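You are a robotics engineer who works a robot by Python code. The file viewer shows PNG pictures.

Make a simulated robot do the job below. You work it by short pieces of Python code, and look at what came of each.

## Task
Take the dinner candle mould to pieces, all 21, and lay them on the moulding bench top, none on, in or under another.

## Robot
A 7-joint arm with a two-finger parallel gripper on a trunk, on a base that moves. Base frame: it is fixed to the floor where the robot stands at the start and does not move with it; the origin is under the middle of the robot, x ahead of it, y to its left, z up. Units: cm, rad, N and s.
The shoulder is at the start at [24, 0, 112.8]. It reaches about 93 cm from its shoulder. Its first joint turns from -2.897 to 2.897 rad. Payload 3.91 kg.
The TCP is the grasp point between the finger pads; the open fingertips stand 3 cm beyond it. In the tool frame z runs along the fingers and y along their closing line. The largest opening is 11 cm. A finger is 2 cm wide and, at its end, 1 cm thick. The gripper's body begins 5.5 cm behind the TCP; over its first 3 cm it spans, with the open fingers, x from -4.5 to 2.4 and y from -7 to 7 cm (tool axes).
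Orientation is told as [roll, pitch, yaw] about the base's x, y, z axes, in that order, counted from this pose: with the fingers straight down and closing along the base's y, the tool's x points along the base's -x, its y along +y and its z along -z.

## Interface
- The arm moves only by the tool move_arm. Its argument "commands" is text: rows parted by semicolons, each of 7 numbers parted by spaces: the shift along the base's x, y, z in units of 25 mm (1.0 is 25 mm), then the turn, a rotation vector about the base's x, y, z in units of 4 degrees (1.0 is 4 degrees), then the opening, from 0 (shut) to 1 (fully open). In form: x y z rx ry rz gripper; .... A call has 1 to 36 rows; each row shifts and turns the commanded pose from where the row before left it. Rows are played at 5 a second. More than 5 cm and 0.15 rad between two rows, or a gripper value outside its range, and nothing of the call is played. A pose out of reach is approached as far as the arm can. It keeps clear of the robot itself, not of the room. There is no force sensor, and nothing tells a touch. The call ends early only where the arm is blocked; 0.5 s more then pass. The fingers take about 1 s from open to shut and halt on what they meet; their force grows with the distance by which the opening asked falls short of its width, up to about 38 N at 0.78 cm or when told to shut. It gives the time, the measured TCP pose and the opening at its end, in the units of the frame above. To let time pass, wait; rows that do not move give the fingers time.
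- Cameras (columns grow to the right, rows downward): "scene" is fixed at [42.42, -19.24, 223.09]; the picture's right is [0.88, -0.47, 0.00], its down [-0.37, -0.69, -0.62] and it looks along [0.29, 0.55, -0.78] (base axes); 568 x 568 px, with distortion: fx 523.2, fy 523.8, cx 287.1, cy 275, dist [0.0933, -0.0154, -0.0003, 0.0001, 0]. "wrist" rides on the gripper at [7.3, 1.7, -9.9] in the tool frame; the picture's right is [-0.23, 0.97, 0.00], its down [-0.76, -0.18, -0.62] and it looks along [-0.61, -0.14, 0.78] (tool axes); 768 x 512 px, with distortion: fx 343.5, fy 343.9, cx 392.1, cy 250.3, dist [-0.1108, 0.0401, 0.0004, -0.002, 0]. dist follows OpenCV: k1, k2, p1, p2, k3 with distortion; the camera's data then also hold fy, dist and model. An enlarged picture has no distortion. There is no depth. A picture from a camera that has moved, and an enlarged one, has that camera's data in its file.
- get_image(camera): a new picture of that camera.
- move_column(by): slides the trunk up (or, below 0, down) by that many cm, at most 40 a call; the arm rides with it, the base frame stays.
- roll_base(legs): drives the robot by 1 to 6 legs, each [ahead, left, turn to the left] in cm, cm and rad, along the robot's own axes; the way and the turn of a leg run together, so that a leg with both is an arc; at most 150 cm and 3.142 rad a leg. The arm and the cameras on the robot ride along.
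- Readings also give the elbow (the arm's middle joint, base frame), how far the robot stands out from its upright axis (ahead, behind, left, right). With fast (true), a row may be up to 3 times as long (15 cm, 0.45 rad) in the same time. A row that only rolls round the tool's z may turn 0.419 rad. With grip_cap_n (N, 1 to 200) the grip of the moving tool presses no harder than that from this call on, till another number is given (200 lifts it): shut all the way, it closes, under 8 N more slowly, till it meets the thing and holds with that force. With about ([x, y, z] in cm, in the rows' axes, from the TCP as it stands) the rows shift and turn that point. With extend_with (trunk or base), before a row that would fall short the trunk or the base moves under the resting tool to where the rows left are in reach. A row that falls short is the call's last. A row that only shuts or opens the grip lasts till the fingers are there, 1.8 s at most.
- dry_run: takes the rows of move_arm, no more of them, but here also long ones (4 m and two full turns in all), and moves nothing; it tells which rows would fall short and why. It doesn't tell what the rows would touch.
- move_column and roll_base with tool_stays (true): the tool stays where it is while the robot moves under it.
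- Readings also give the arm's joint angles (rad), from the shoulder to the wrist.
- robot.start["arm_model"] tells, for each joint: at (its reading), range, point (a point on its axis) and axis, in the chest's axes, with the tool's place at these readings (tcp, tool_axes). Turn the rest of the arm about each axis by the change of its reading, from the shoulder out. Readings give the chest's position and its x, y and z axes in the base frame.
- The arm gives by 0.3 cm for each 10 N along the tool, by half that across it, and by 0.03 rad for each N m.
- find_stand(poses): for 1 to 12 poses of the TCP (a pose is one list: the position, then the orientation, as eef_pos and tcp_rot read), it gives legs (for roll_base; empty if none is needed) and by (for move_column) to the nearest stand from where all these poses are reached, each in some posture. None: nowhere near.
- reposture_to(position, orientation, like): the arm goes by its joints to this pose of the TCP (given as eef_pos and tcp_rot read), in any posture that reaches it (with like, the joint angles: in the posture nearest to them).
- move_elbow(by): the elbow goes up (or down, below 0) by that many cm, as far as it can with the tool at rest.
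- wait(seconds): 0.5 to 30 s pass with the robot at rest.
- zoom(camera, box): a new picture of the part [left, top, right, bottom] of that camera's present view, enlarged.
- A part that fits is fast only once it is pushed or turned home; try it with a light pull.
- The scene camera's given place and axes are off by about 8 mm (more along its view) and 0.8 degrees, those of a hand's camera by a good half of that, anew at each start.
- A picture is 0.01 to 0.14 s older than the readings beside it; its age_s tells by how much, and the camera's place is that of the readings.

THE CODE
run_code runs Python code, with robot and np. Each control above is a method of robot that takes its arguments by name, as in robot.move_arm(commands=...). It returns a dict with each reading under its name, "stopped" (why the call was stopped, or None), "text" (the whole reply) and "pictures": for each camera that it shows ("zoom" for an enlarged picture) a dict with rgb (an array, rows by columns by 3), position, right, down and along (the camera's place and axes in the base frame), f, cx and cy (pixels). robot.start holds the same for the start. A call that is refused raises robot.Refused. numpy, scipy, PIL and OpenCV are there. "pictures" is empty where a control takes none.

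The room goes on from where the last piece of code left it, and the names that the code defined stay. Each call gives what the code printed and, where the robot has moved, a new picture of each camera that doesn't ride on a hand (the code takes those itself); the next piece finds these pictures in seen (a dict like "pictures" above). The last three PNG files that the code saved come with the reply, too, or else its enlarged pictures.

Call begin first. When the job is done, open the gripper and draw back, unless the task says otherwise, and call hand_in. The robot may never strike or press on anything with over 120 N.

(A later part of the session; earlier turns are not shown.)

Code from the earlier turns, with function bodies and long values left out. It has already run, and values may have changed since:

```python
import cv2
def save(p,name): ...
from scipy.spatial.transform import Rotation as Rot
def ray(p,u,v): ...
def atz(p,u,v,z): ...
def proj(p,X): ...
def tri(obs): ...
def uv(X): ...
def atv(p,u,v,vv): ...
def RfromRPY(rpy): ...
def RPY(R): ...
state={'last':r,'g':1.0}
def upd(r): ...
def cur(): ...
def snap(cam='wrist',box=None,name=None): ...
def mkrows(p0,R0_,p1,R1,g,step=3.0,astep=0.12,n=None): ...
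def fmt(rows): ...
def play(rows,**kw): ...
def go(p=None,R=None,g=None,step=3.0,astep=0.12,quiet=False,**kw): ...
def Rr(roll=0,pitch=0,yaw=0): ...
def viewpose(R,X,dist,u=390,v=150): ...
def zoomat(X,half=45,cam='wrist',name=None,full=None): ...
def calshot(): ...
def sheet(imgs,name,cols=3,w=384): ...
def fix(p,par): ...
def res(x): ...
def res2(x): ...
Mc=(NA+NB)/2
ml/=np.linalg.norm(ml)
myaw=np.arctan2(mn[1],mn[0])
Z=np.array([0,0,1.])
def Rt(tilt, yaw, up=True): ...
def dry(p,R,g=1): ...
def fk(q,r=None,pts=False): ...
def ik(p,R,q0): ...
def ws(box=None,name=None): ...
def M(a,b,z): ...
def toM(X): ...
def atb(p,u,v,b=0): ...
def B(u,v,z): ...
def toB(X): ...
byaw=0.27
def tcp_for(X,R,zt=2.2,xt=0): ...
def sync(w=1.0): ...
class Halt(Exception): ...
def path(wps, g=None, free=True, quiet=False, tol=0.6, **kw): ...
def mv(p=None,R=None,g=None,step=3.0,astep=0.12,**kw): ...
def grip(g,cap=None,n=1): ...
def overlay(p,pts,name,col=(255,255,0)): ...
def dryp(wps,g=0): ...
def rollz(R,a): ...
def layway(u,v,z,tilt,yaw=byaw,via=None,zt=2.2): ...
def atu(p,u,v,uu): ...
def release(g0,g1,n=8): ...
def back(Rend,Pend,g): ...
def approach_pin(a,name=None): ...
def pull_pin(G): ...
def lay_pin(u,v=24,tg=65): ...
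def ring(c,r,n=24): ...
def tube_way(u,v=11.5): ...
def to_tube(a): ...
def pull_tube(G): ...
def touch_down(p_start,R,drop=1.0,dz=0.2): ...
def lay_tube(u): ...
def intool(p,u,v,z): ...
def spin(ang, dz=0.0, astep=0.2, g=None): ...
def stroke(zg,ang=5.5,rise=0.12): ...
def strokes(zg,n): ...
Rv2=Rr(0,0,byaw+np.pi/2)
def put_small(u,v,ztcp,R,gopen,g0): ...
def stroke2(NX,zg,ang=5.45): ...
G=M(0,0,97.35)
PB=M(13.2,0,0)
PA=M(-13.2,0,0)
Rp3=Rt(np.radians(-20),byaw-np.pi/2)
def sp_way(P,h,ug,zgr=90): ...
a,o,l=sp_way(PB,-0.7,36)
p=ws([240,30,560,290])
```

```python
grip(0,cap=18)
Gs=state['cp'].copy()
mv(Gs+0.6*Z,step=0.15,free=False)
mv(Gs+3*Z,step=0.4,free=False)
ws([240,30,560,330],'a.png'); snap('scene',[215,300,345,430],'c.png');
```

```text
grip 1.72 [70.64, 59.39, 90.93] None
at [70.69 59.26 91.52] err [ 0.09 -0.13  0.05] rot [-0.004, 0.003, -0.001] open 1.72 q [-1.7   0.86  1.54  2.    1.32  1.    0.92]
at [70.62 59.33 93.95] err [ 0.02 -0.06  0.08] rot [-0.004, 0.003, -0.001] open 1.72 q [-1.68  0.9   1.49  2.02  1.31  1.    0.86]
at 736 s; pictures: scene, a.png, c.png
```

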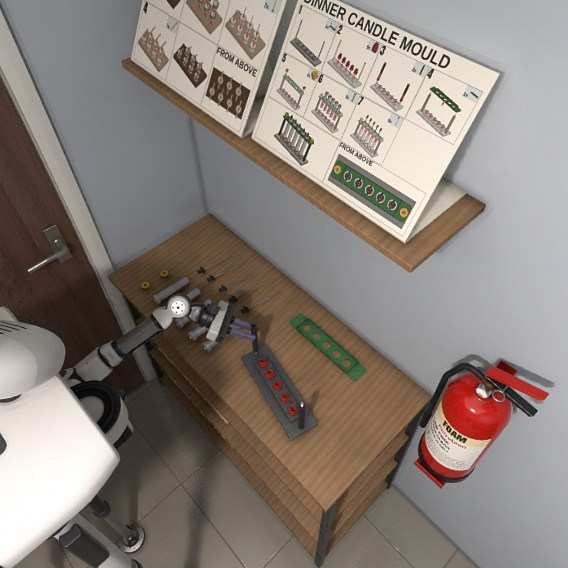

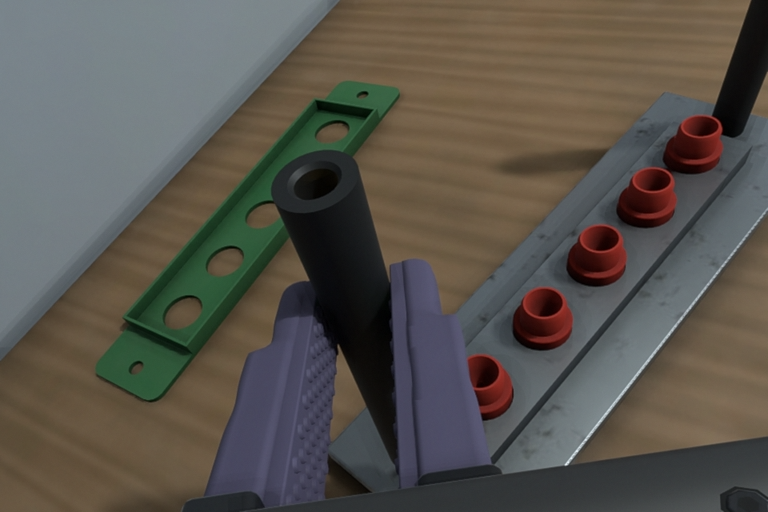

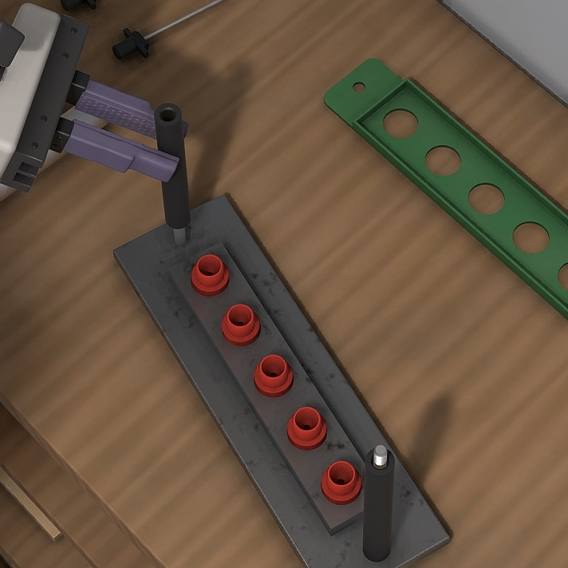

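```python
mv(Gs+17.5*Z,step=0.9,free=False)
path(l[:2],tol=1)
def armclear():
    P=fk(state['last']['joint angles'],pts=True)[2]; out=[]
    for T in (PA+95.8*Z,PB+95.8*Z):
        out.append(min(np.linalg.norm(P[i]+(P[j]-P[i])*t-T) for i,j in ((1,3),(3,5)) for t in np.linspace(0,1,30)))
    print('arm axis to post tops',np.array(out),'elbow',toB(P[3]),'wrist',toB(P[5]))
armclear()
mv(tcp_for(B(36,26.5,88),Rp3,2.5),step=2); armclear()
mv(tcp_for(B(36,26.5,82),Rp3,2.5),step=1.2); armclear()
ws(name='a.png'); snap('scene',[255,290,385,420],'c.png');
```

```text
at [ 70.62  59.4  108.3 ] err [ 0.02  0.01 -0.07] rot [-0.004, 0.004, 0.001] open 1.72 q [-1.55  1.13  1.23  2.08  1.18  1.01  0.59]
at [ 84.81  50.93 103.16] err [ 0.05  0.09 -0.19] rot [-0.004, -0.0, 0.008] open 1.72 q [-0.53  1.89  1.7   1.42  1.46  1.76  0.71]
arm axis to post tops [31.99 27.9 ] elbow [ 53.38   0.73 124.01] wrist [ 28.2   26.64 122.39]
at [84.82 50.85 90.27] err [ 0.06  0.01 -0.08] rot [-0.001, 0.004, 0.001] open 1.72 q [-0.51  1.73  1.84  1.45  1.59  1.6   0.64]
arm axis to post tops [22.87 18.31] elbow [ 53.6    2.13 117.78] wrist [ 28.33  26.65 109.53]
at [84.8  50.95 84.31] err [ 0.04  0.11 -0.04] rot [-0.001, 0.003, 0.001] open 1.72 q [-0.48  1.64  1.91  1.42  1.65  1.53  0.63]
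arm axis to post tops [19.71 14.06] elbow [ 52.96   2.7  114.62] wrist [ 28.17  26.61 103.59]
at 748 s; pictures: scene, a.png, c.png
```

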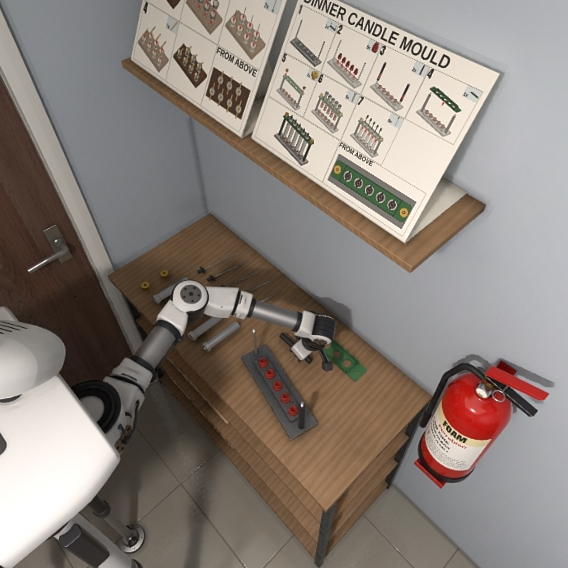

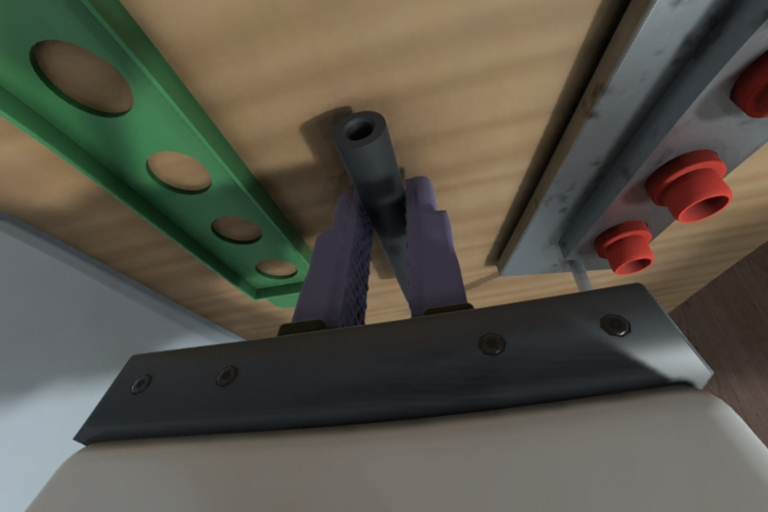

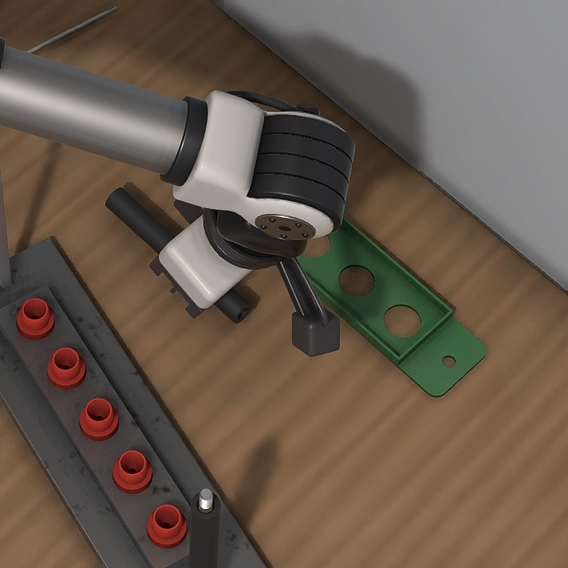

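```python
touch_down(tcp_for(B(36,26.5,81.1),Rp3,2.5),Rp3,1.0)
release(0.18,0.28,5); robot.wait(seconds=1.5)
ims=[ws()['rgb']]
mv(state['cp']+6*Z,step=1.0,tol=1); ims.append(ws()['rgb'])
mv(state['cp']+16*Z,step=2.5,tol=1)
a,o,l=sp_way(PA,-0.95,17)
if dryp(a):
    path(a[:2],g=0.42,tol=1); armclear(); sync(0.5)
    path(a[2:]); armclear()
    p=ws([240,30,560,290]); overlay(p,ring(PA+94.2*Z,0.88)+ring(PA+81.1*Z,0.88),'b.png')
sheet(ims,'a.png',2,600)
```

```text
touch: cmd 82.85 zs [np.float64(83.4), np.float64(83.12), np.float64(83.15), np.float64(83.15)]
released 3.02 752.6
at [84.81 50.84 89.03] err [ 0.05 -0.   -0.04] rot [-0.0, -0.0, 0.002] open 3.05 q [-0.5   1.71  1.86  1.45  1.6   1.58  0.64]
at [ 84.9   50.87 105.14] err [0.12 0.03 0.08] rot [0.0, -0.002, 0.001] open 3.05 q [-0.53  1.92  1.69  1.41  1.44  1.78  0.73]
7 every row is in reach
at [ 72.34  33.51 103.91] err [0.12 0.1  0.05] rot [0.003, -0.005, 0.003] open 4.66 q [-1.19  1.22  1.48  2.36  1.62  0.67  0.14]
arm axis to post tops [26.27 20.63] elbow [ 69.31 -14.8  100.29] wrist [ 39.75   3.2  110.81]
at [72.19 33.39 90.75] err [-0.03 -0.02 -0.11] rot [-0.001, 0.008, 0.003] open 4.66 q [-1.3   1.06  1.81  2.27  1.7   0.55  0.44]
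arm axis to post tops [21.64 14.44] elbow [ 68.06 -18.96  94.12] wrist [39.75  3.24 97.81]
at 764 s; pictures: scene, b.png, a.png
```

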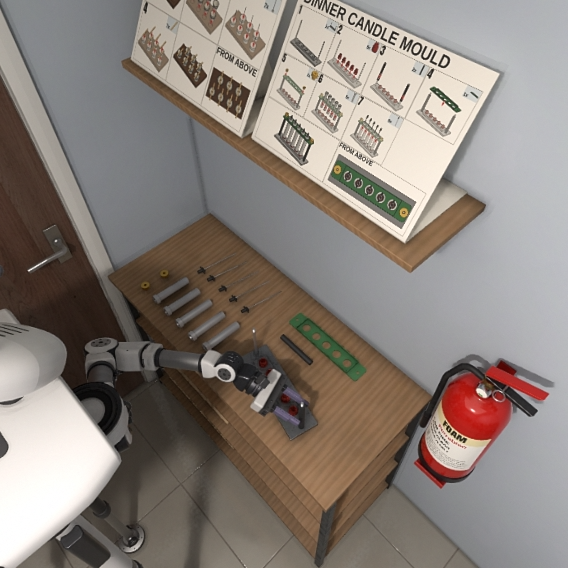

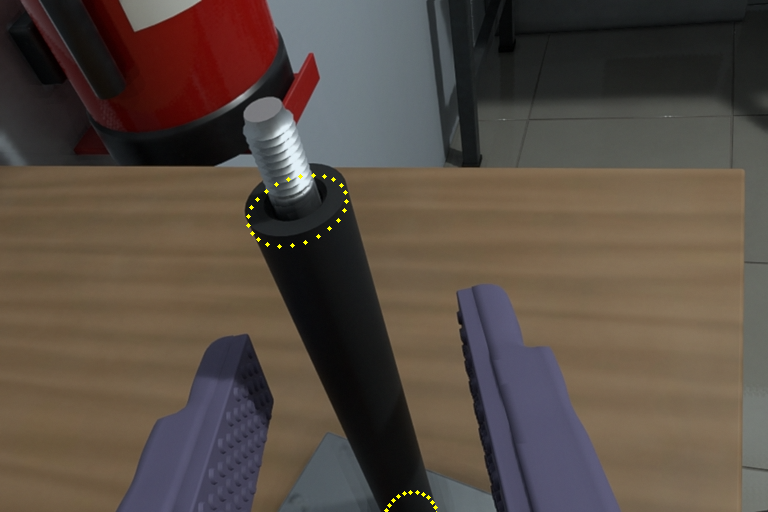

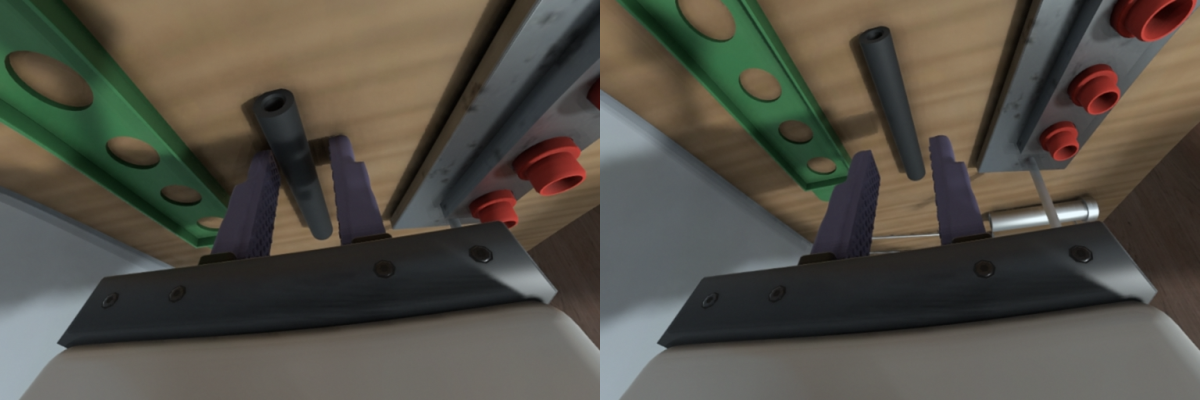

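```python
s1=snap('scene',[255,290,385,420])
grip(0,cap=18)
Gs=state['cp'].copy()
mv(Gs+0.6*Z,step=0.15,free=False)
mv(Gs+3*Z,step=0.4,free=False)
mv(Gs+17.5*Z,step=0.9,free=False)
a,o,l=sp_way(PA,-0.95,18)
path(l[:2],tol=1); armclear()
mv(tcp_for(B(18,26,88),Rp3,2.5),step=2); armclear()
mv(tcp_for(B(18,26,83),Rp3,2.5),step=1.2); armclear()
ws(name='a.png'); snap('scene',[265,300,395,430],'c.png'); save(s1,'b.png')
```

```text
grip 1.65 [72.24, 33.4, 90.92] None
at [72.21 33.35 91.31] err [ 0.   -0.06 -0.12] rot [0.001, 0.005, -0.003] open 1.65 q [-1.29  1.07  1.8   2.27  1.69  0.56  0.43]
at [72.27 33.45 93.74] err [ 0.06  0.04 -0.09] rot [0.001, 0.004, -0.004] open 1.65 q [-1.27  1.09  1.74  2.3   1.69  0.58  0.36]
at [ 72.19  33.33 108.07] err [-0.02 -0.08 -0.26] rot [-0.0, 0.005, -0.008] open 1.65 q [-1.15  1.28  1.36  2.36  1.55  0.71  0.08]
at [ 89.35  33.61 103.16] err [-0.22  0.12 -0.19] rot [0.001, 0.004, 0.004] open 1.65 q [-0.08  1.87  1.77  1.1   1.41  1.83  0.6 ]
arm axis to post tops [27.61 30.23] elbow [ 38.43   4.06 122.63] wrist [ 10.12  26.58 122.55]
at [89.04 33.39 90.31] err [-0.04  0.03 -0.04] rot [-0.002, 0.001, 0.002] open 1.65 q [-0.09  1.71  1.87  1.17  1.5   1.66  0.52]
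arm axis to post tops [18.09 23.71] elbow [ 38.86   5.28 116.41] wrist [ 10.06  26.06 109.54]
at [88.98 33.45 85.06] err [-0.1   0.09 -0.29] rot [0.0, 0.002, 0.002] open 1.65 q [-0.07  1.63  1.91  1.15  1.54  1.6   0.51]
arm axis to post tops [14.47 21.41] elbow [ 38.37   5.47 113.7 ] wrist [ 10.11  26.08 104.47]
at 780 s; pictures: scene, a.png, c.png, b.png
```

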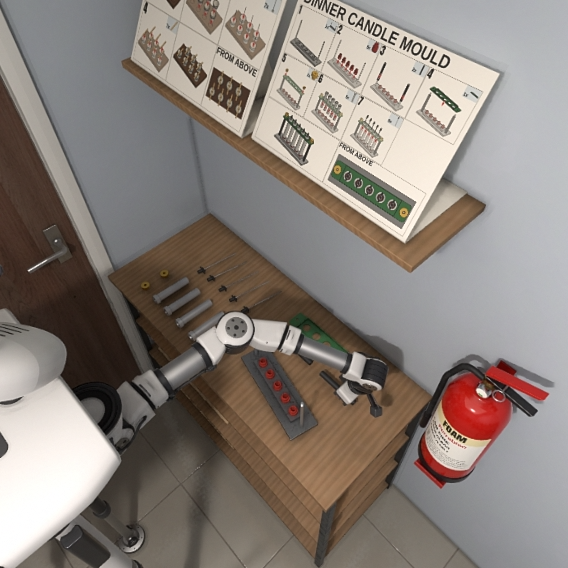

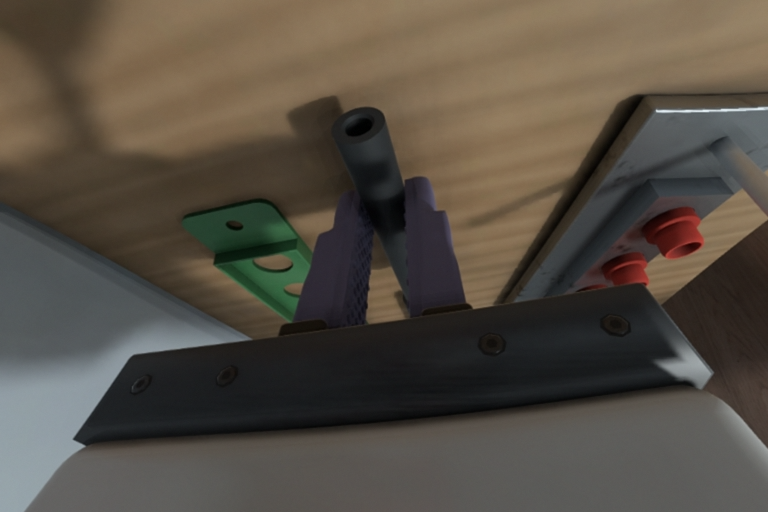

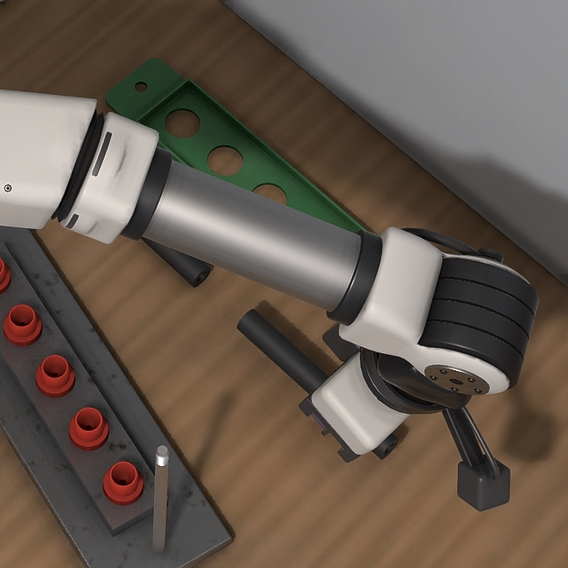

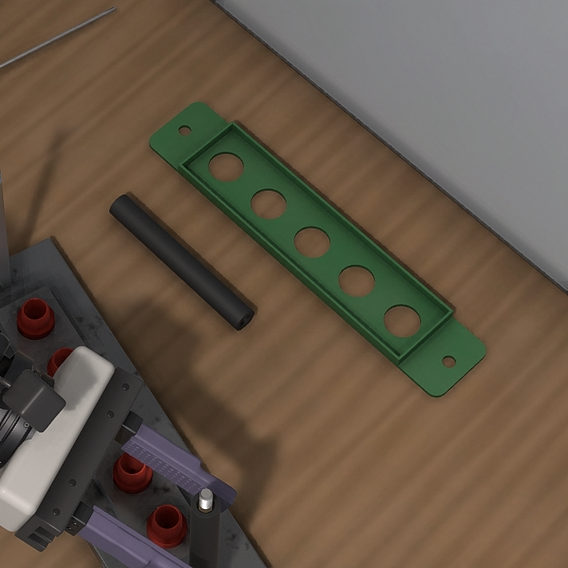

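```python
sync(0.5)
touch_down(tcp_for(B(18,26,81.1),Rp3,2.5),Rp3,1.0)
release(0.18,0.28,5); robot.wait(seconds=1.5)
ims=[ws()['rgb']]
mv(state['cp']+6*Z,step=1.0,tol=1); ims.append(ws()['rgb'])
mv(state['cp']+15*Z,step=2.5,tol=1)
sheet(ims,'a.png',2,600)
Rn=Rr(0,0,myaw+np.pi/2)
path([(M(0,0,104),Rn),(M(0,0,90),Rn,1.5)],g=0.33)
armclear()
Q1=ws([280,60,520,260],'b.png')
snap('scene',[215,310,345,440],'c.png');
```

```text
touch: cmd 82.85 zs [np.float64(83.55), np.float64(83.42), np.float64(83.29), np.float64(83.28)]
released 3.09 784.6
at [89.17 33.3  89.31] err [ 0.09 -0.06  0.11] rot [0.001, 0.001, 0.003] open 3.09 q [-0.08  1.69  1.88  1.16  1.51  1.65  0.52]
at [ 89.1   33.18 104.19] err [-0.01 -0.16 -0.04] rot [0.001, -0.0, 0.001] open 3.09 q [-0.09  1.89  1.76  1.12  1.4   1.84  0.59]
at [73.05 44.71 90.09] err [0.07 0.02 0.09] rot [0.002, -0.003, -0.0] open 3.61 q [-0.84  1.69  1.7   2.    1.52  1.4   0.64]
arm axis to post tops [19.77 18.41] elbow [ 63.39  -4.05 116.38] wrist [ 32.33  13.54 110.53]
at 793 s; pictures: scene, a.png, b.png, c.png
```

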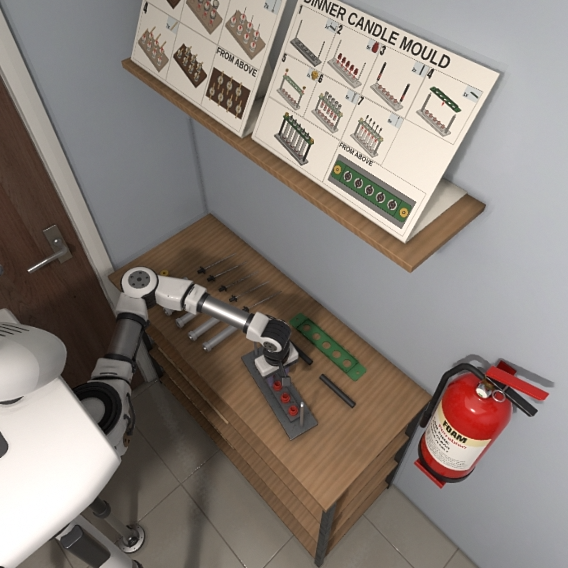

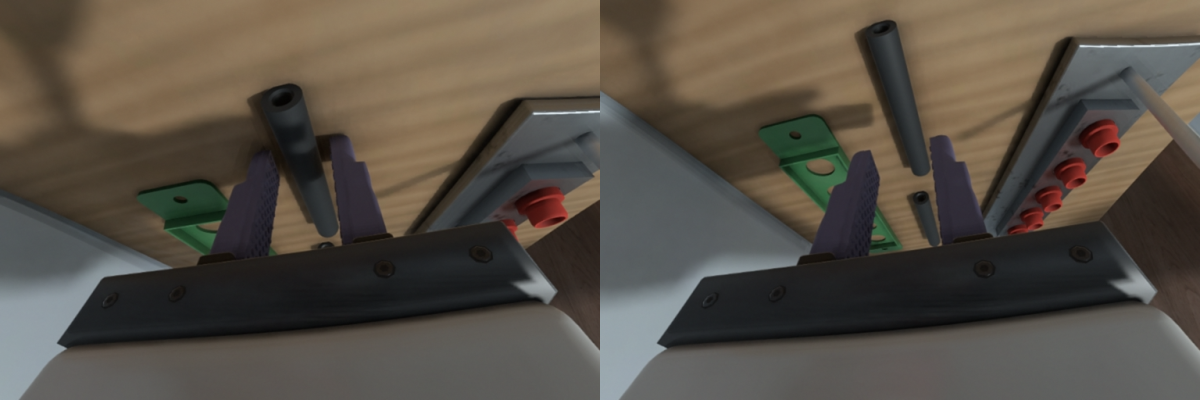

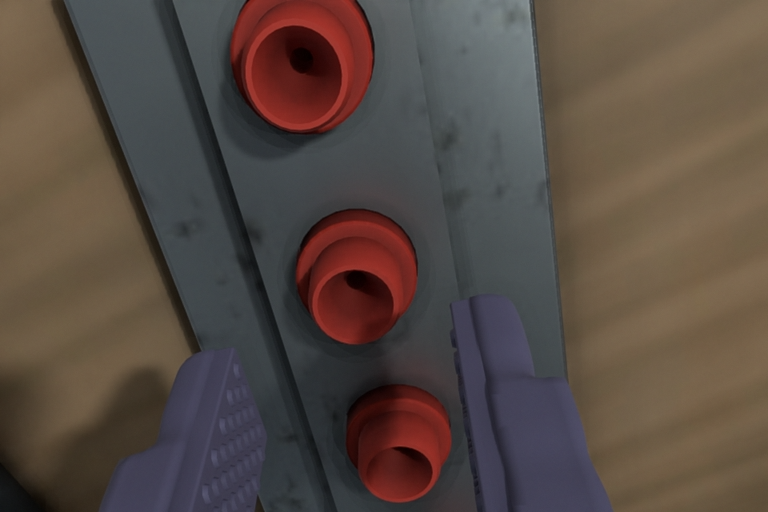

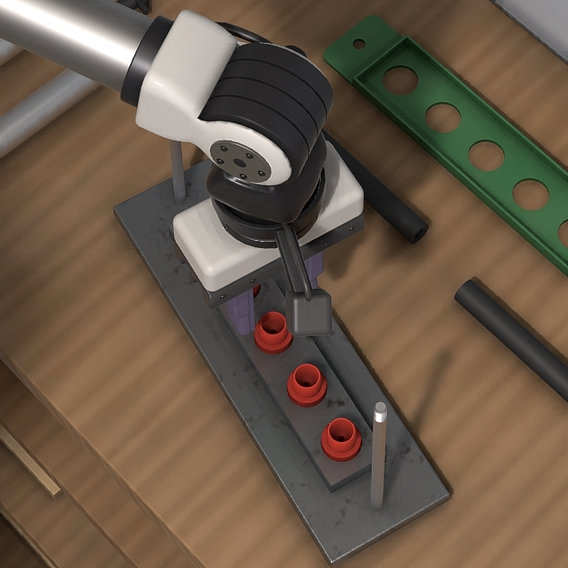

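```python
def ata(p,u,v,a):
    o,r=ray(p,u,v); return toM(o+r*(a-(o-Mc)@ml)/(r@ml))
print(ata(Q1,353,307,0),ata(Q1,399,474,4.38), toM(atz(Q1,296,74,84.2)))
print('ring edges',toM(atz(Q1,309,303,84.2)),toM(atz(Q1,398,307,84.2)),'shoulder front',ata(Q1,355,221,-1.3),'spigot base',ata(Q1,355,238,-0.95),'bar',ata(Q1,355,209,-1.3))
mv(M(0,0,86.3),step=0.8)
Q2=ws([280,110,520,270])
X,e=None,None
overlay(Q2,ring(M(0,0,84.2),0.95)+ring(M(0,0,82.9),1.3),'a.png')
```

```text
[-0.  -0.  84.3] [ 4.38 -0.08 84.34] [-4.44 -0.04 84.2 ]
ring edges [-0.24  0.87 84.2 ] [ 0.25 -0.89 84.2 ] shoulder front [-1.3  -0.33 83.12] spigot base [-0.95 -0.25 83.13] bar [-1.3  -0.32 82.44]
at [72.97 44.68 86.49] err [-0.01 -0.01  0.19] rot [0.001, -0.001, 0.002] open 3.61 q [-0.82  1.64  1.77  1.99  1.59  1.36  0.63]
at 795 s; pictures: scene, a.png
```

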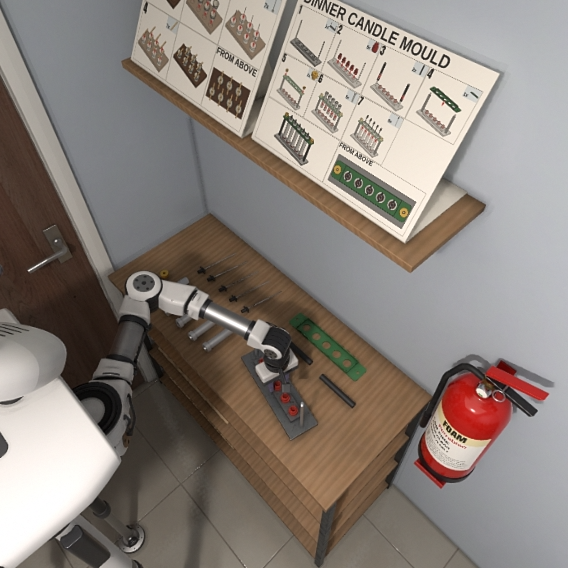

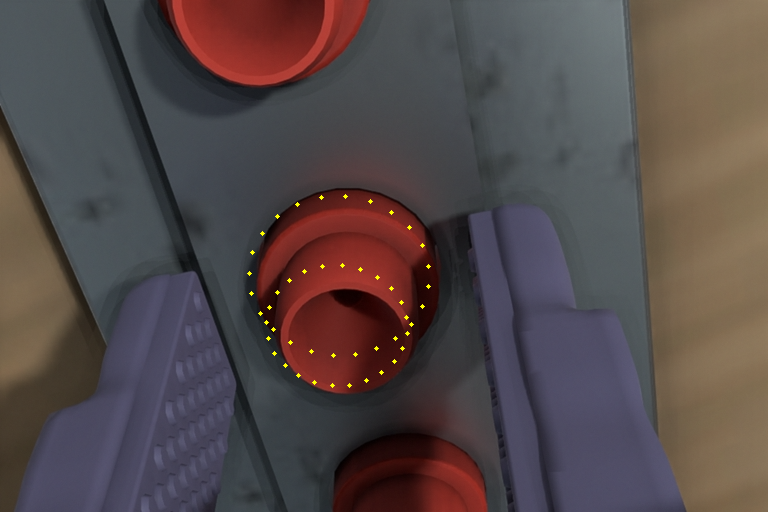

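```python
grip(0,cap=15)
G=state['cp'].copy()
mv(G+0.5*Z,step=0.15,free=False)
mv(G+3*Z,step=0.4,free=False)
ws([280,110,520,270],'a.png'); snap('scene',[235,340,325,430],'c.png');
```

```text
grip 1.88 [72.95, 44.64, 86.49] None
at [72.99 44.62 86.88] err [ 0.01 -0.06  0.03] rot [0.0, -0.001, 0.001] open 1.87 q [-0.83  1.65  1.76  1.99  1.58  1.36  0.63]
at [73.06 44.72 89.31] err [ 0.08  0.04 -0.04] rot [0.001, -0.003, 0.001] open 1.87 q [-0.84  1.68  1.71  2.    1.53  1.4   0.64]
at 799 s; pictures: scene, a.png, c.png
```

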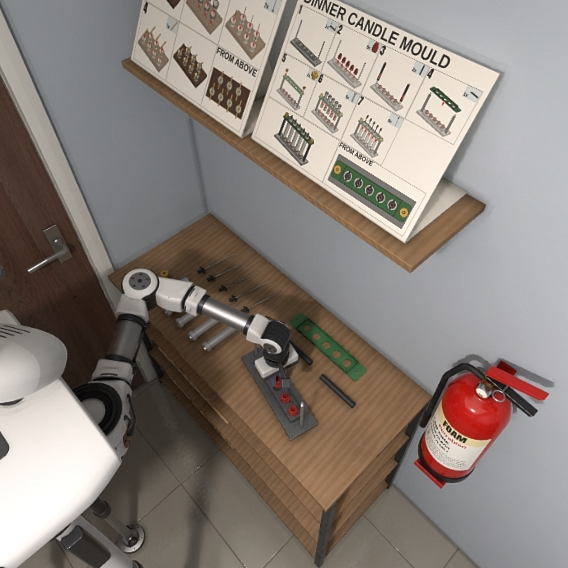

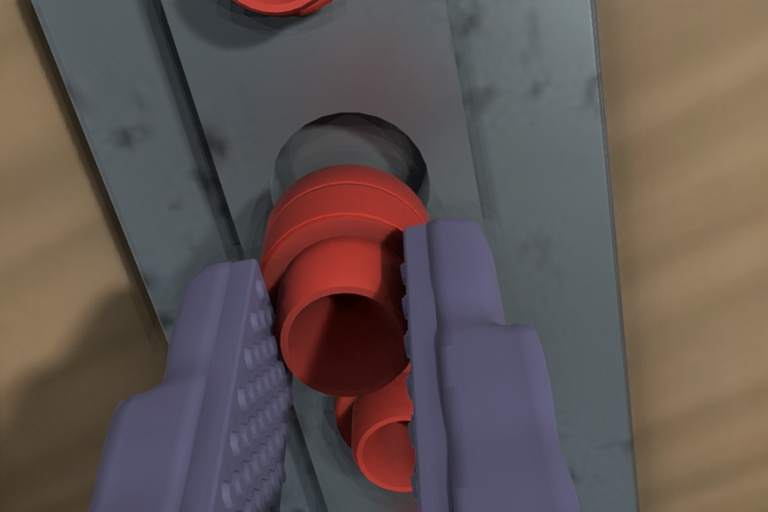

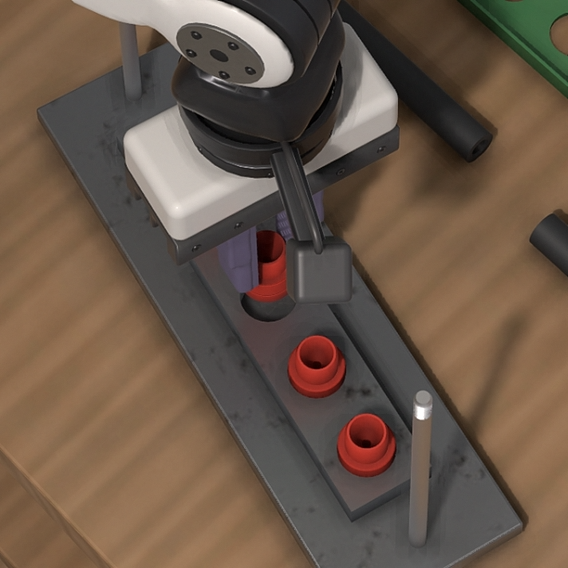

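```python
Rq=Rr(0,0,byaw)
mv(M(0,0,104),step=2)
w=[(B(7.5,25,104),Rq),(B(7.5,25,87.5),Rq,2)]
if dryp(w+[(B(7.5,25,84.5),Rq)]):
    path(w,tol=1); armclear(); sync(0.5)
    ws([280,110,520,270],'a.png')
    touch_down(B(7.5,25,85.8),Rq,1.6)
    release(0.2,0.32,4)
    mv(state['cp']+6*Z,step=1.2); ws(name='b.png')
```

```text
at [ 72.97  44.65 104.07] err [-0.01 -0.04  0.07] rot [0.0, -0.001, 0.001] open 1.87 q [-0.86  1.86  1.44  1.94  1.25  1.59  0.69]
7 every row is in reach
at [90.76 23.73 87.68] err [ 0.07 -0.07  0.18] rot [-0.002, 0.004, 0.001] open 1.87 q [-0.05  1.56  1.67  1.14  1.54  1.48  2.05]
arm axis to post tops [15.01 20.6 ] elbow [ 37.52   5.42 111.43] wrist [  7.41  25.18 108.11]
touch: cmd 84.8 zs [np.float64(85.74), np.float64(85.47), np.float64(85.43), np.float64(85.11), np.float64(85.07), np.float64(85.06)]
released 3.5 811.5
at [90.65 23.82 91.03] err [-0.04  0.02  0.05] rot [-0.001, 0.002, 0.001] open 3.5 q [-0.07  1.61  1.64  1.16  1.51  1.52  2.05]
at 813 s; pictures: scene, a.png, b.png
```

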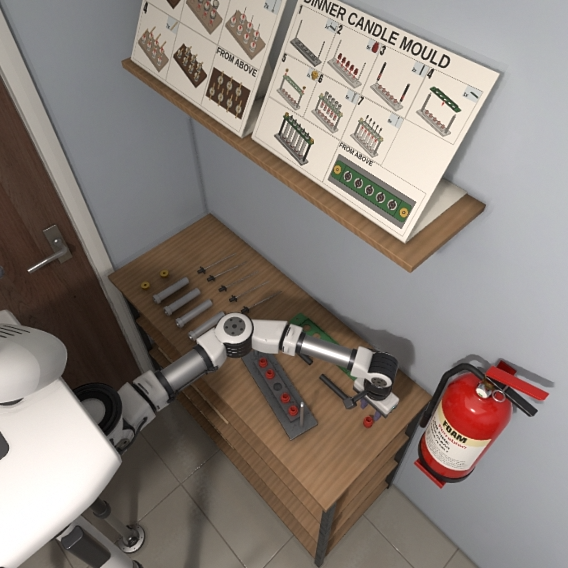

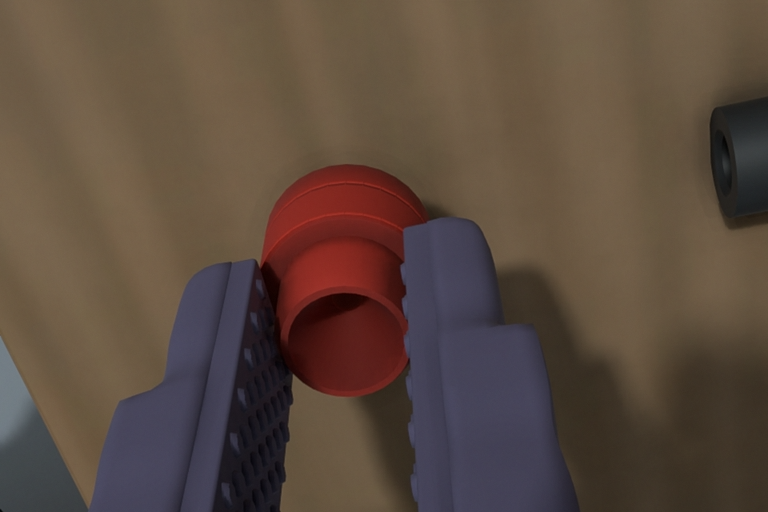

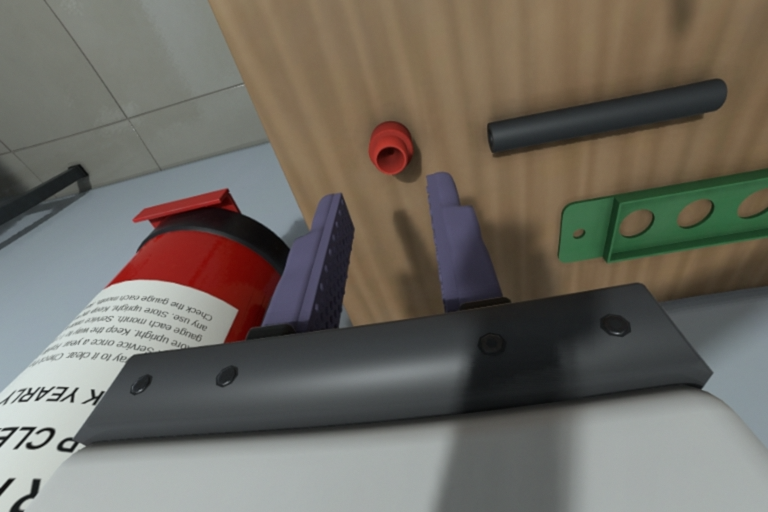

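```python
BOX=[((-4.5,-7,-8.5),(2.4,7,-5.5)),((-4.5,-7,-11.5),(3.2,7,-8.5)),((-5,-5,-26),(5,5,-11)),((-9.5,-3.5,-17),(-4,3.5,-10)),((5,-0.7,-12.3),(9.7,4.1,-7.5)),((3,0,-15),(8,3,-9)),((-1.2,-4,-5.5),(1.2,4,3))]
POSTS=np.array([P+z*Z for P in (PA,PB) for z in np.arange(81,96.1,0.5)])
def hclear(p,R):
    q=(POSTS-p)@R
    return min(np.linalg.norm(np.maximum(np.maximum(np.array(lo)-q,q-np.array(hi)),0),axis=1).min() for lo,hi in BOX)-0.4
def pclear(wps):
    p0,Rc=state['cp'],state['cR']; m=[]
    for w in wps:
        p=np.array(w[0]);R=Rc if w[1] is None else w[1]; rv=Rot.from_matrix(R@Rc.T).as_rotvec()
        m.append(min(hclear(p0+(p-p0)*t,Rot.from_rotvec(rv*t).as_matrix()@Rc) for t in np.linspace(0,1,25))); p0,Rc=p,R
    return np.array(m)
def tip_way(a,lean,v):
    th=np.radians(lean); R=Rt(th,myaw+np.pi/2,up=False); xt=0.35*np.sign(lean)
    zc=83.38+0.65*abs(np.sin(th))
    G=tcp_for(M(a,0,zc),R,3.0,xt)
    Rl=Rt(th,byaw+(0 if lean>0 else np.pi),up=False)
    P=tcp_for(B(7.5,v,zc-1.35),Rl,3.0,xt)
    ac=np.clip(a,-4.4,4.4)
    up=G+(ac-a)*ml
    appr=[(np.array([*state['cp'][:2],104]),None,2.5),(np.array([*up[:2],104]),R),(up+5*Z,R,2),(G+3*Z,R,1.2),(G,R,0.7)]
    out=[(G+0.5*Z,R,0.15),(G+4*Z,R,0.5),(up+7*Z,R,1.5),(np.array([*up[:2],104]),R,2),(np.array([*P[:2],104]),Rl),(P+2.5*Z,Rl,2)]
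    return appr,out,P,Rl
for a,lean,v in ((4.38,12,20),(8.78,25,15),(-4.42,-15,10),(-8.83,-30,5)):
    ap,o,P,Rl=tip_way(a,lean,v); print(a,pclear(ap+o+[(P,Rl)])); dryp(ap+o+[(P,Rl)])
```

```text
4.38 [9.12 8.63 5.73 5.21 2.56 2.56 2.96 5.5  6.47 6.67 6.01 5.77]
21 every row is in reach
8.78 [9.12 8.89 3.1  2.62 2.62 2.62 2.62 2.62 3.94 4.85 4.59 4.59]
21 every row is in reach
-4.42 [9.12 5.85 5.19 3.35 1.41 1.41 1.56 4.25 6.78 4.4  4.59 4.59]
22 every row is in reach
-8.83 [9.12 5.95 2.04 2.04 1.64 1.64 2.07 2.63 3.04 4.4  8.55 8.55]
22 every row is in reach
at 813 s; pictures: scene
```

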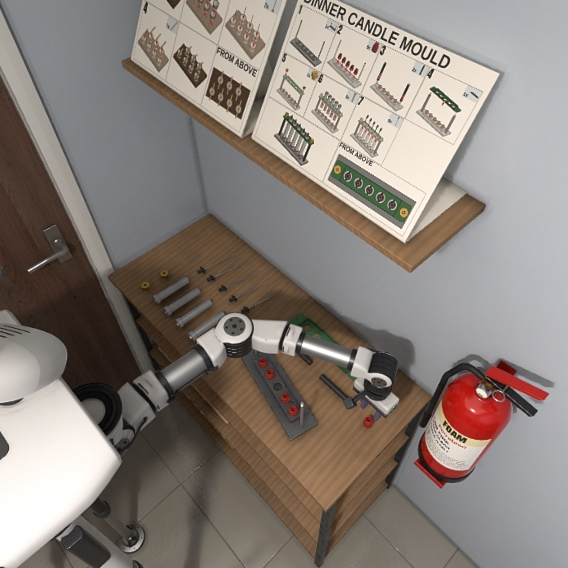

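```python
def do_tip(a,lean,v):
    ap,o,P,Rl=tip_way(a,lean,v); c=pclear(ap+o+[(P,Rl)]); print('clear',c.min())
    if c.min()<1.2 or not dryp(ap+o+[(P,Rl)]): raise Halt('plan')
    path(ap[:-1],g=0.33,tol=1); sync(0.5)
    path(ap[-1:],free=False); armclear()
    ims=[ws([280,110,520,270])['rgb']]
    r=grip(0,cap=15)
    if not 1.7<r['opening']<2.05: sheet(ims+[ws([280,110,520,270])['rgb']],'a.png',2,600); raise Halt('width')
    r=path(o[:2],free=False); ims.append(ws([280,110,520,270])['rgb'])
    if not 1.7<r['opening']<2.05: sheet(ims,'a.png',2,600); raise Halt('lost')
    path(o[2:],tol=1); armclear(); sync(0.5)
    touch_down(P+0.5*Z,Rl,1.2); ims.append(ws([280,110,520,270])['rgb'])
    release(0.2,0.32,4)
    mv(state['cp']+6*Z,step=1.2); ims.append(ws()['rgb'])
    return ims
sheet(do_tip(4.38,12,20),'a.png',2,600)
```

```text
clear 2.5595129718645833
21 every row is in reach
at [72.76 48.82 89.42] err [-0.04  0.04 -0.1 ] rot [-0.002, 0.001, -0.002] open 3.67 q [-0.82  1.77  1.77  2.    1.59  1.47  0.62]
at [72.85 48.85 86.61] err [0.05 0.07 0.09] rot [-0.002, 0.001, -0.002] open 3.67 q [-0.8   1.73  1.83  1.99  1.65  1.44  0.61]
arm axis to post tops [17.03 16.04] elbow [ 62.41  -3.44 117.22] wrist [ 32.22  13.5  106.73]
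grip 1.88 [72.89, 48.85, 86.6] None
at [72.77 48.8  90.41] err [-0.03  0.02 -0.11] rot [0.002, 0.004, -0.003] open 1.88 q [-0.82  1.79  1.76  2.    1.57  1.49  0.63]
at [85.76 22.5  87.69] err [0.16 0.11 0.02] rot [-0.003, -0.001, 0.001] open 1.88 q [-0.16  1.65  1.76  1.55  1.7   1.34  1.72]
arm axis to post tops [14.33 21.82] elbow [ 41.54   5.3  114.44] wrist [  7.49  15.6  107.92]
touch: cmd 84.87 zs [np.float64(85.76), np.float64(85.58), np.float64(85.37), np.float64(85.29), np.float64(85.28)]
released 3.51 837.4
at [85.57 22.35 91.13] err [-0.03 -0.04 -0.07] rot [0.001, -0.004, 0.0] open 3.51 q [-0.17  1.7   1.72  1.57  1.66  1.38  1.72]
at 839 s; pictures: scene, a.png
```

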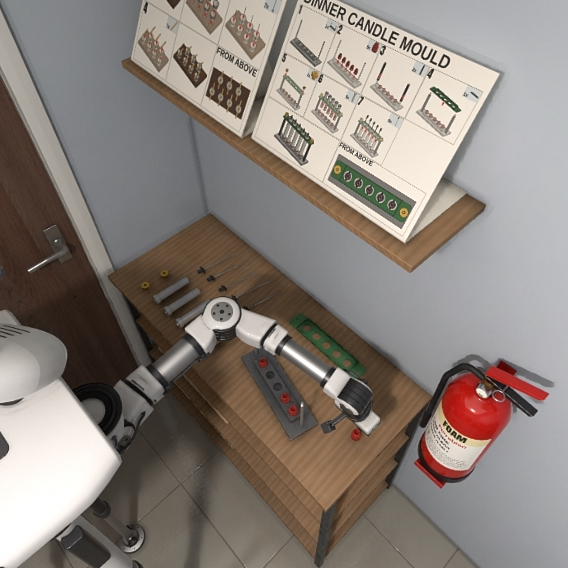

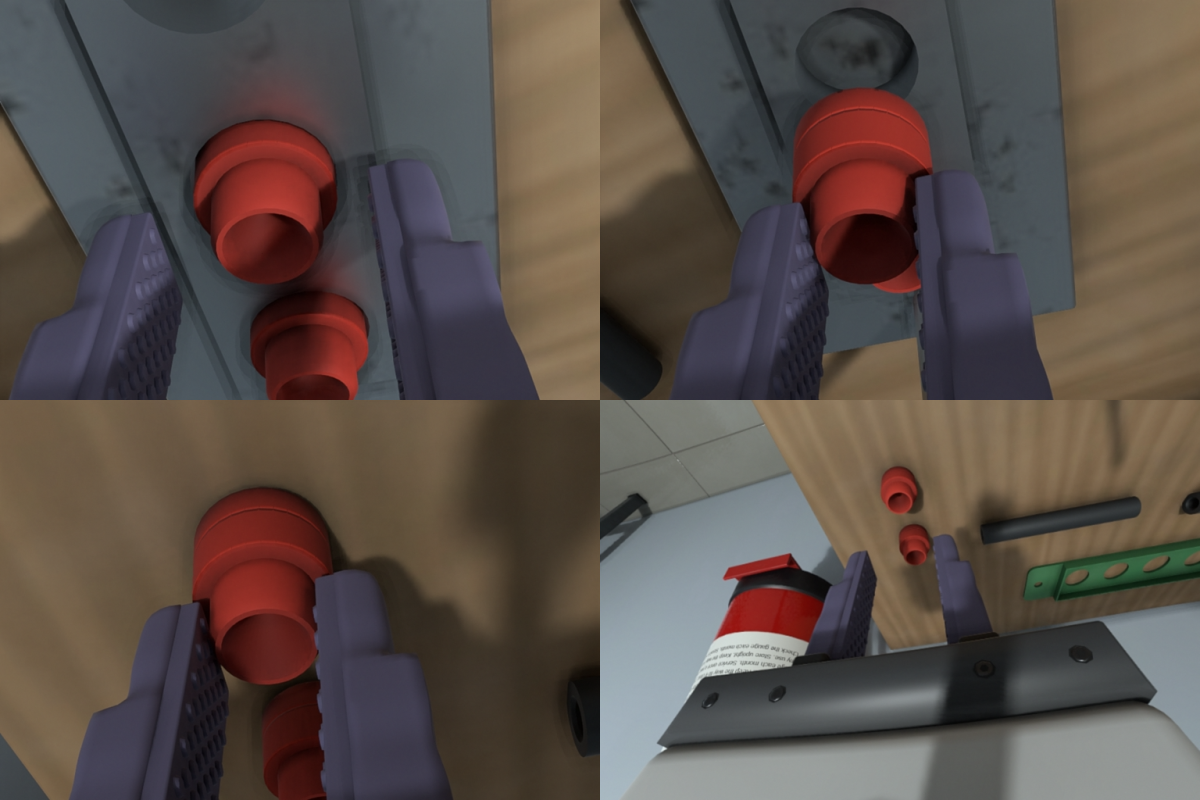

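```python
sheet(do_tip(8.78,23,15),'a.png',2,600)
```

```text
clear 2.5932355151475894
21 every row is in reach
at [72.74 52.69 89.53] err [ 0.12  0.08 -0.  ] rot [0.004, 0.004, -0.001] open 3.66 q [-0.79  1.79  1.84  1.99  1.71  1.57  0.61]
at [72.7  52.39 86.58] err [ 0.08 -0.22  0.05] rot [0.004, 0.004, -0.001] open 3.66 q [-0.77  1.75  1.9   1.98  1.76  1.54  0.58]
arm axis to post tops [16.12 15.42] elbow [ 61.71  -2.76 118.29] wrist [ 32.08  13.52 105.43]
grip 1.87 [72.73, 52.44, 86.58] None
at [72.53 52.5  90.67] err [-0.09 -0.11  0.14] rot [0.004, 0.004, -0.001] open 1.87 q [-0.8   1.81  1.83  2.    1.69  1.57  0.61]
at [80.18 20.65 87.7 ] err [-0.06 -0.25  0.02] rot [0.003, -0.001, -0.004] open 1.87 q [-0.18  1.69  1.83  1.84  1.93  1.35  1.39]
arm axis to post tops [14.41 23.42] elbow [ 42.2    5.26 116.36] wrist [  7.39   6.13 106.57]
touch: cmd 84.88 zs [np.float64(85.86), np.float64(85.54), np.float64(85.27), np.float64(85.21), np.float64(85.19)]
released 3.46 862.6
at [80.27 20.98 91.18] err [0.03 0.08 0.07] rot [0.002, -0.002, -0.004] open 3.46 q [-0.2   1.73  1.77  1.86  1.88  1.38  1.42]
at 864 s; pictures: scene, a.png
```

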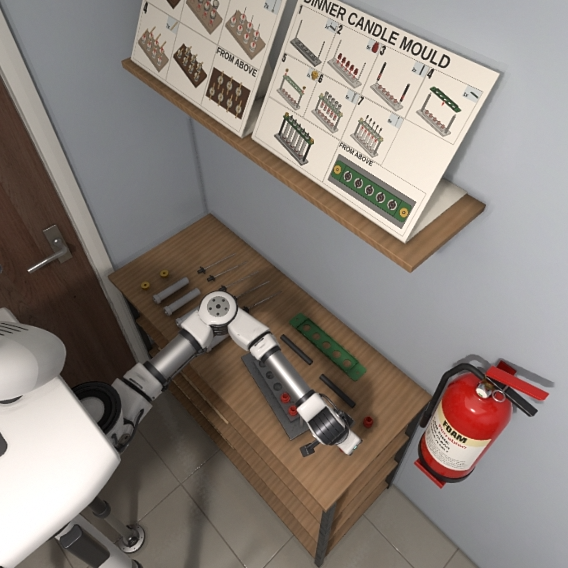

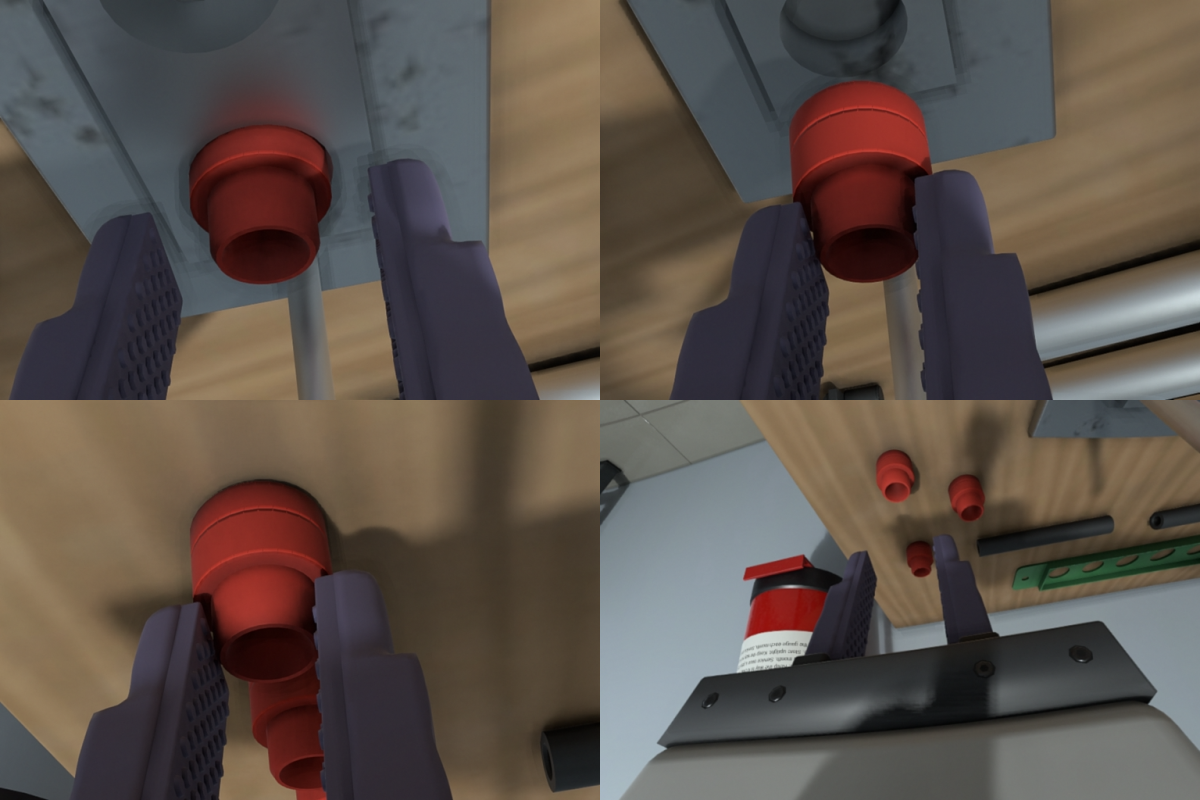

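```python
p=ws(name='a.png'); q=ws([320,50,540,230],'b.png')
mv(state['cp']+13*Z,step=2)
p2=ws(name='c.png')
```

```text
at [ 80.27  20.91 104.11] err [ 0.03 -0.01 -0.02] rot [-0.0, 0.0, -0.003] open 3.46 q [-0.23  1.9   1.56  1.82  1.65  1.51  1.53]
at 866 s; pictures: scene, a.png, b.png, c.png
```

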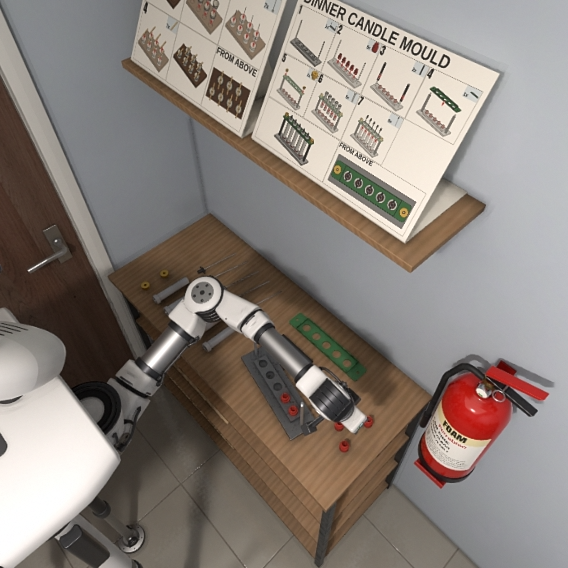

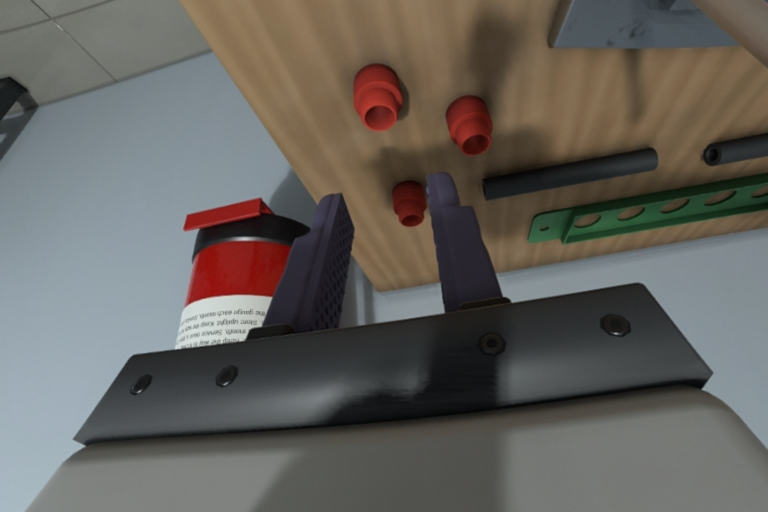

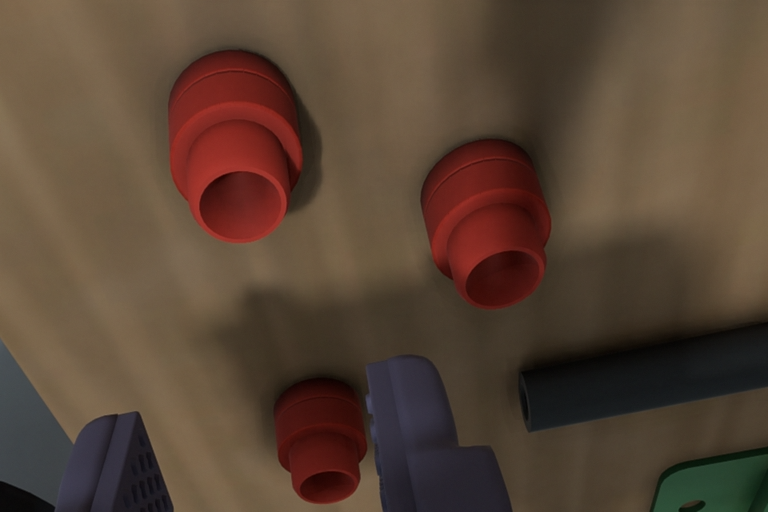

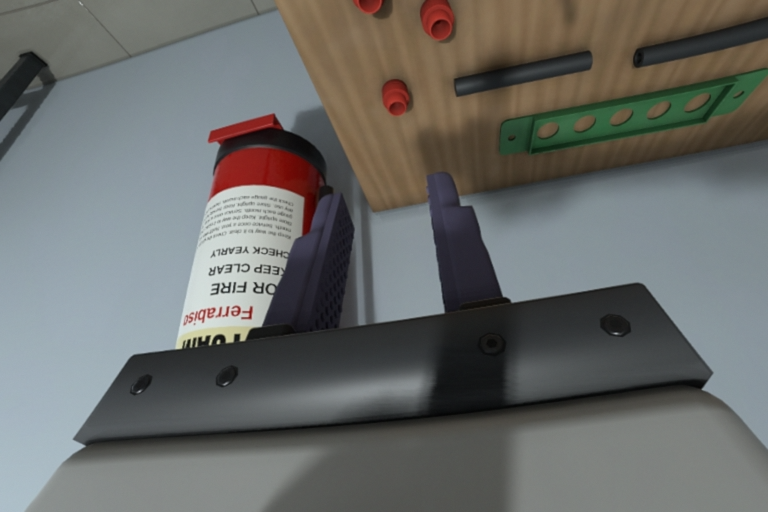

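```python
print([toB(atz(q,u,v,83.1)) for u,v in [(239,206),(503,279),(328,486)]])
def reds(p,z=81.8):
    im=p['rgb'].astype(int); m=((im[...,0]>2.0*im[...,1])&(im[...,0]>50)).astype(np.uint8)
    m=cv2.morphologyEx(m,cv2.MORPH_CLOSE,np.ones((7,7),np.uint8))
    n,l,st,c=cv2.connectedComponentsWithStats(m)
    return [toB(atz(p,*c[i],z))[:2] for i in range(1,n) if st[i,4]>150]
mv(B(12,8,104),Rr(0,np.radians(0),byaw))
for k in range(4):
    p=ws([250,0,560,210]); print(state['last']['clock'],reds(p))
    if k==0: save(p,'a.png')
    upd(robot.wait(seconds=8))
ws(name='b.png');
```

```text
[array([ 7.64, 15.12, 83.1 ]), array([12.58, 18.5 , 83.1 ]), array([ 7.71, 25.05, 83.1 ])]
at [ 73.09  23.7  104.01] err [-0.02  0.1   0.01] rot [0.001, 0.001, -0.0] open 3.46 q [-0.35  1.82  1.45  1.85  1.3   1.61  1.61]
867.2 [array([24.09, 11.96]), array([27.59, 12.92]), array([ 7.47, 14.89]), array([12.27, 18.22])]
875.2 [array([24.1 , 11.97]), array([27.61, 12.93]), array([ 7.48, 14.89]), array([12.28, 18.23])]
883.2 [array([24.11, 11.98]), array([27.63, 12.95]), array([ 7.48, 14.89]), array([12.27, 18.26])]
891.2 [array([24.11, 11.97]), array([27.62, 12.94]), array([ 7.48, 14.89]), array([12.27, 18.25])]
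at 899 s; pictures: scene, a.png, b.png
```

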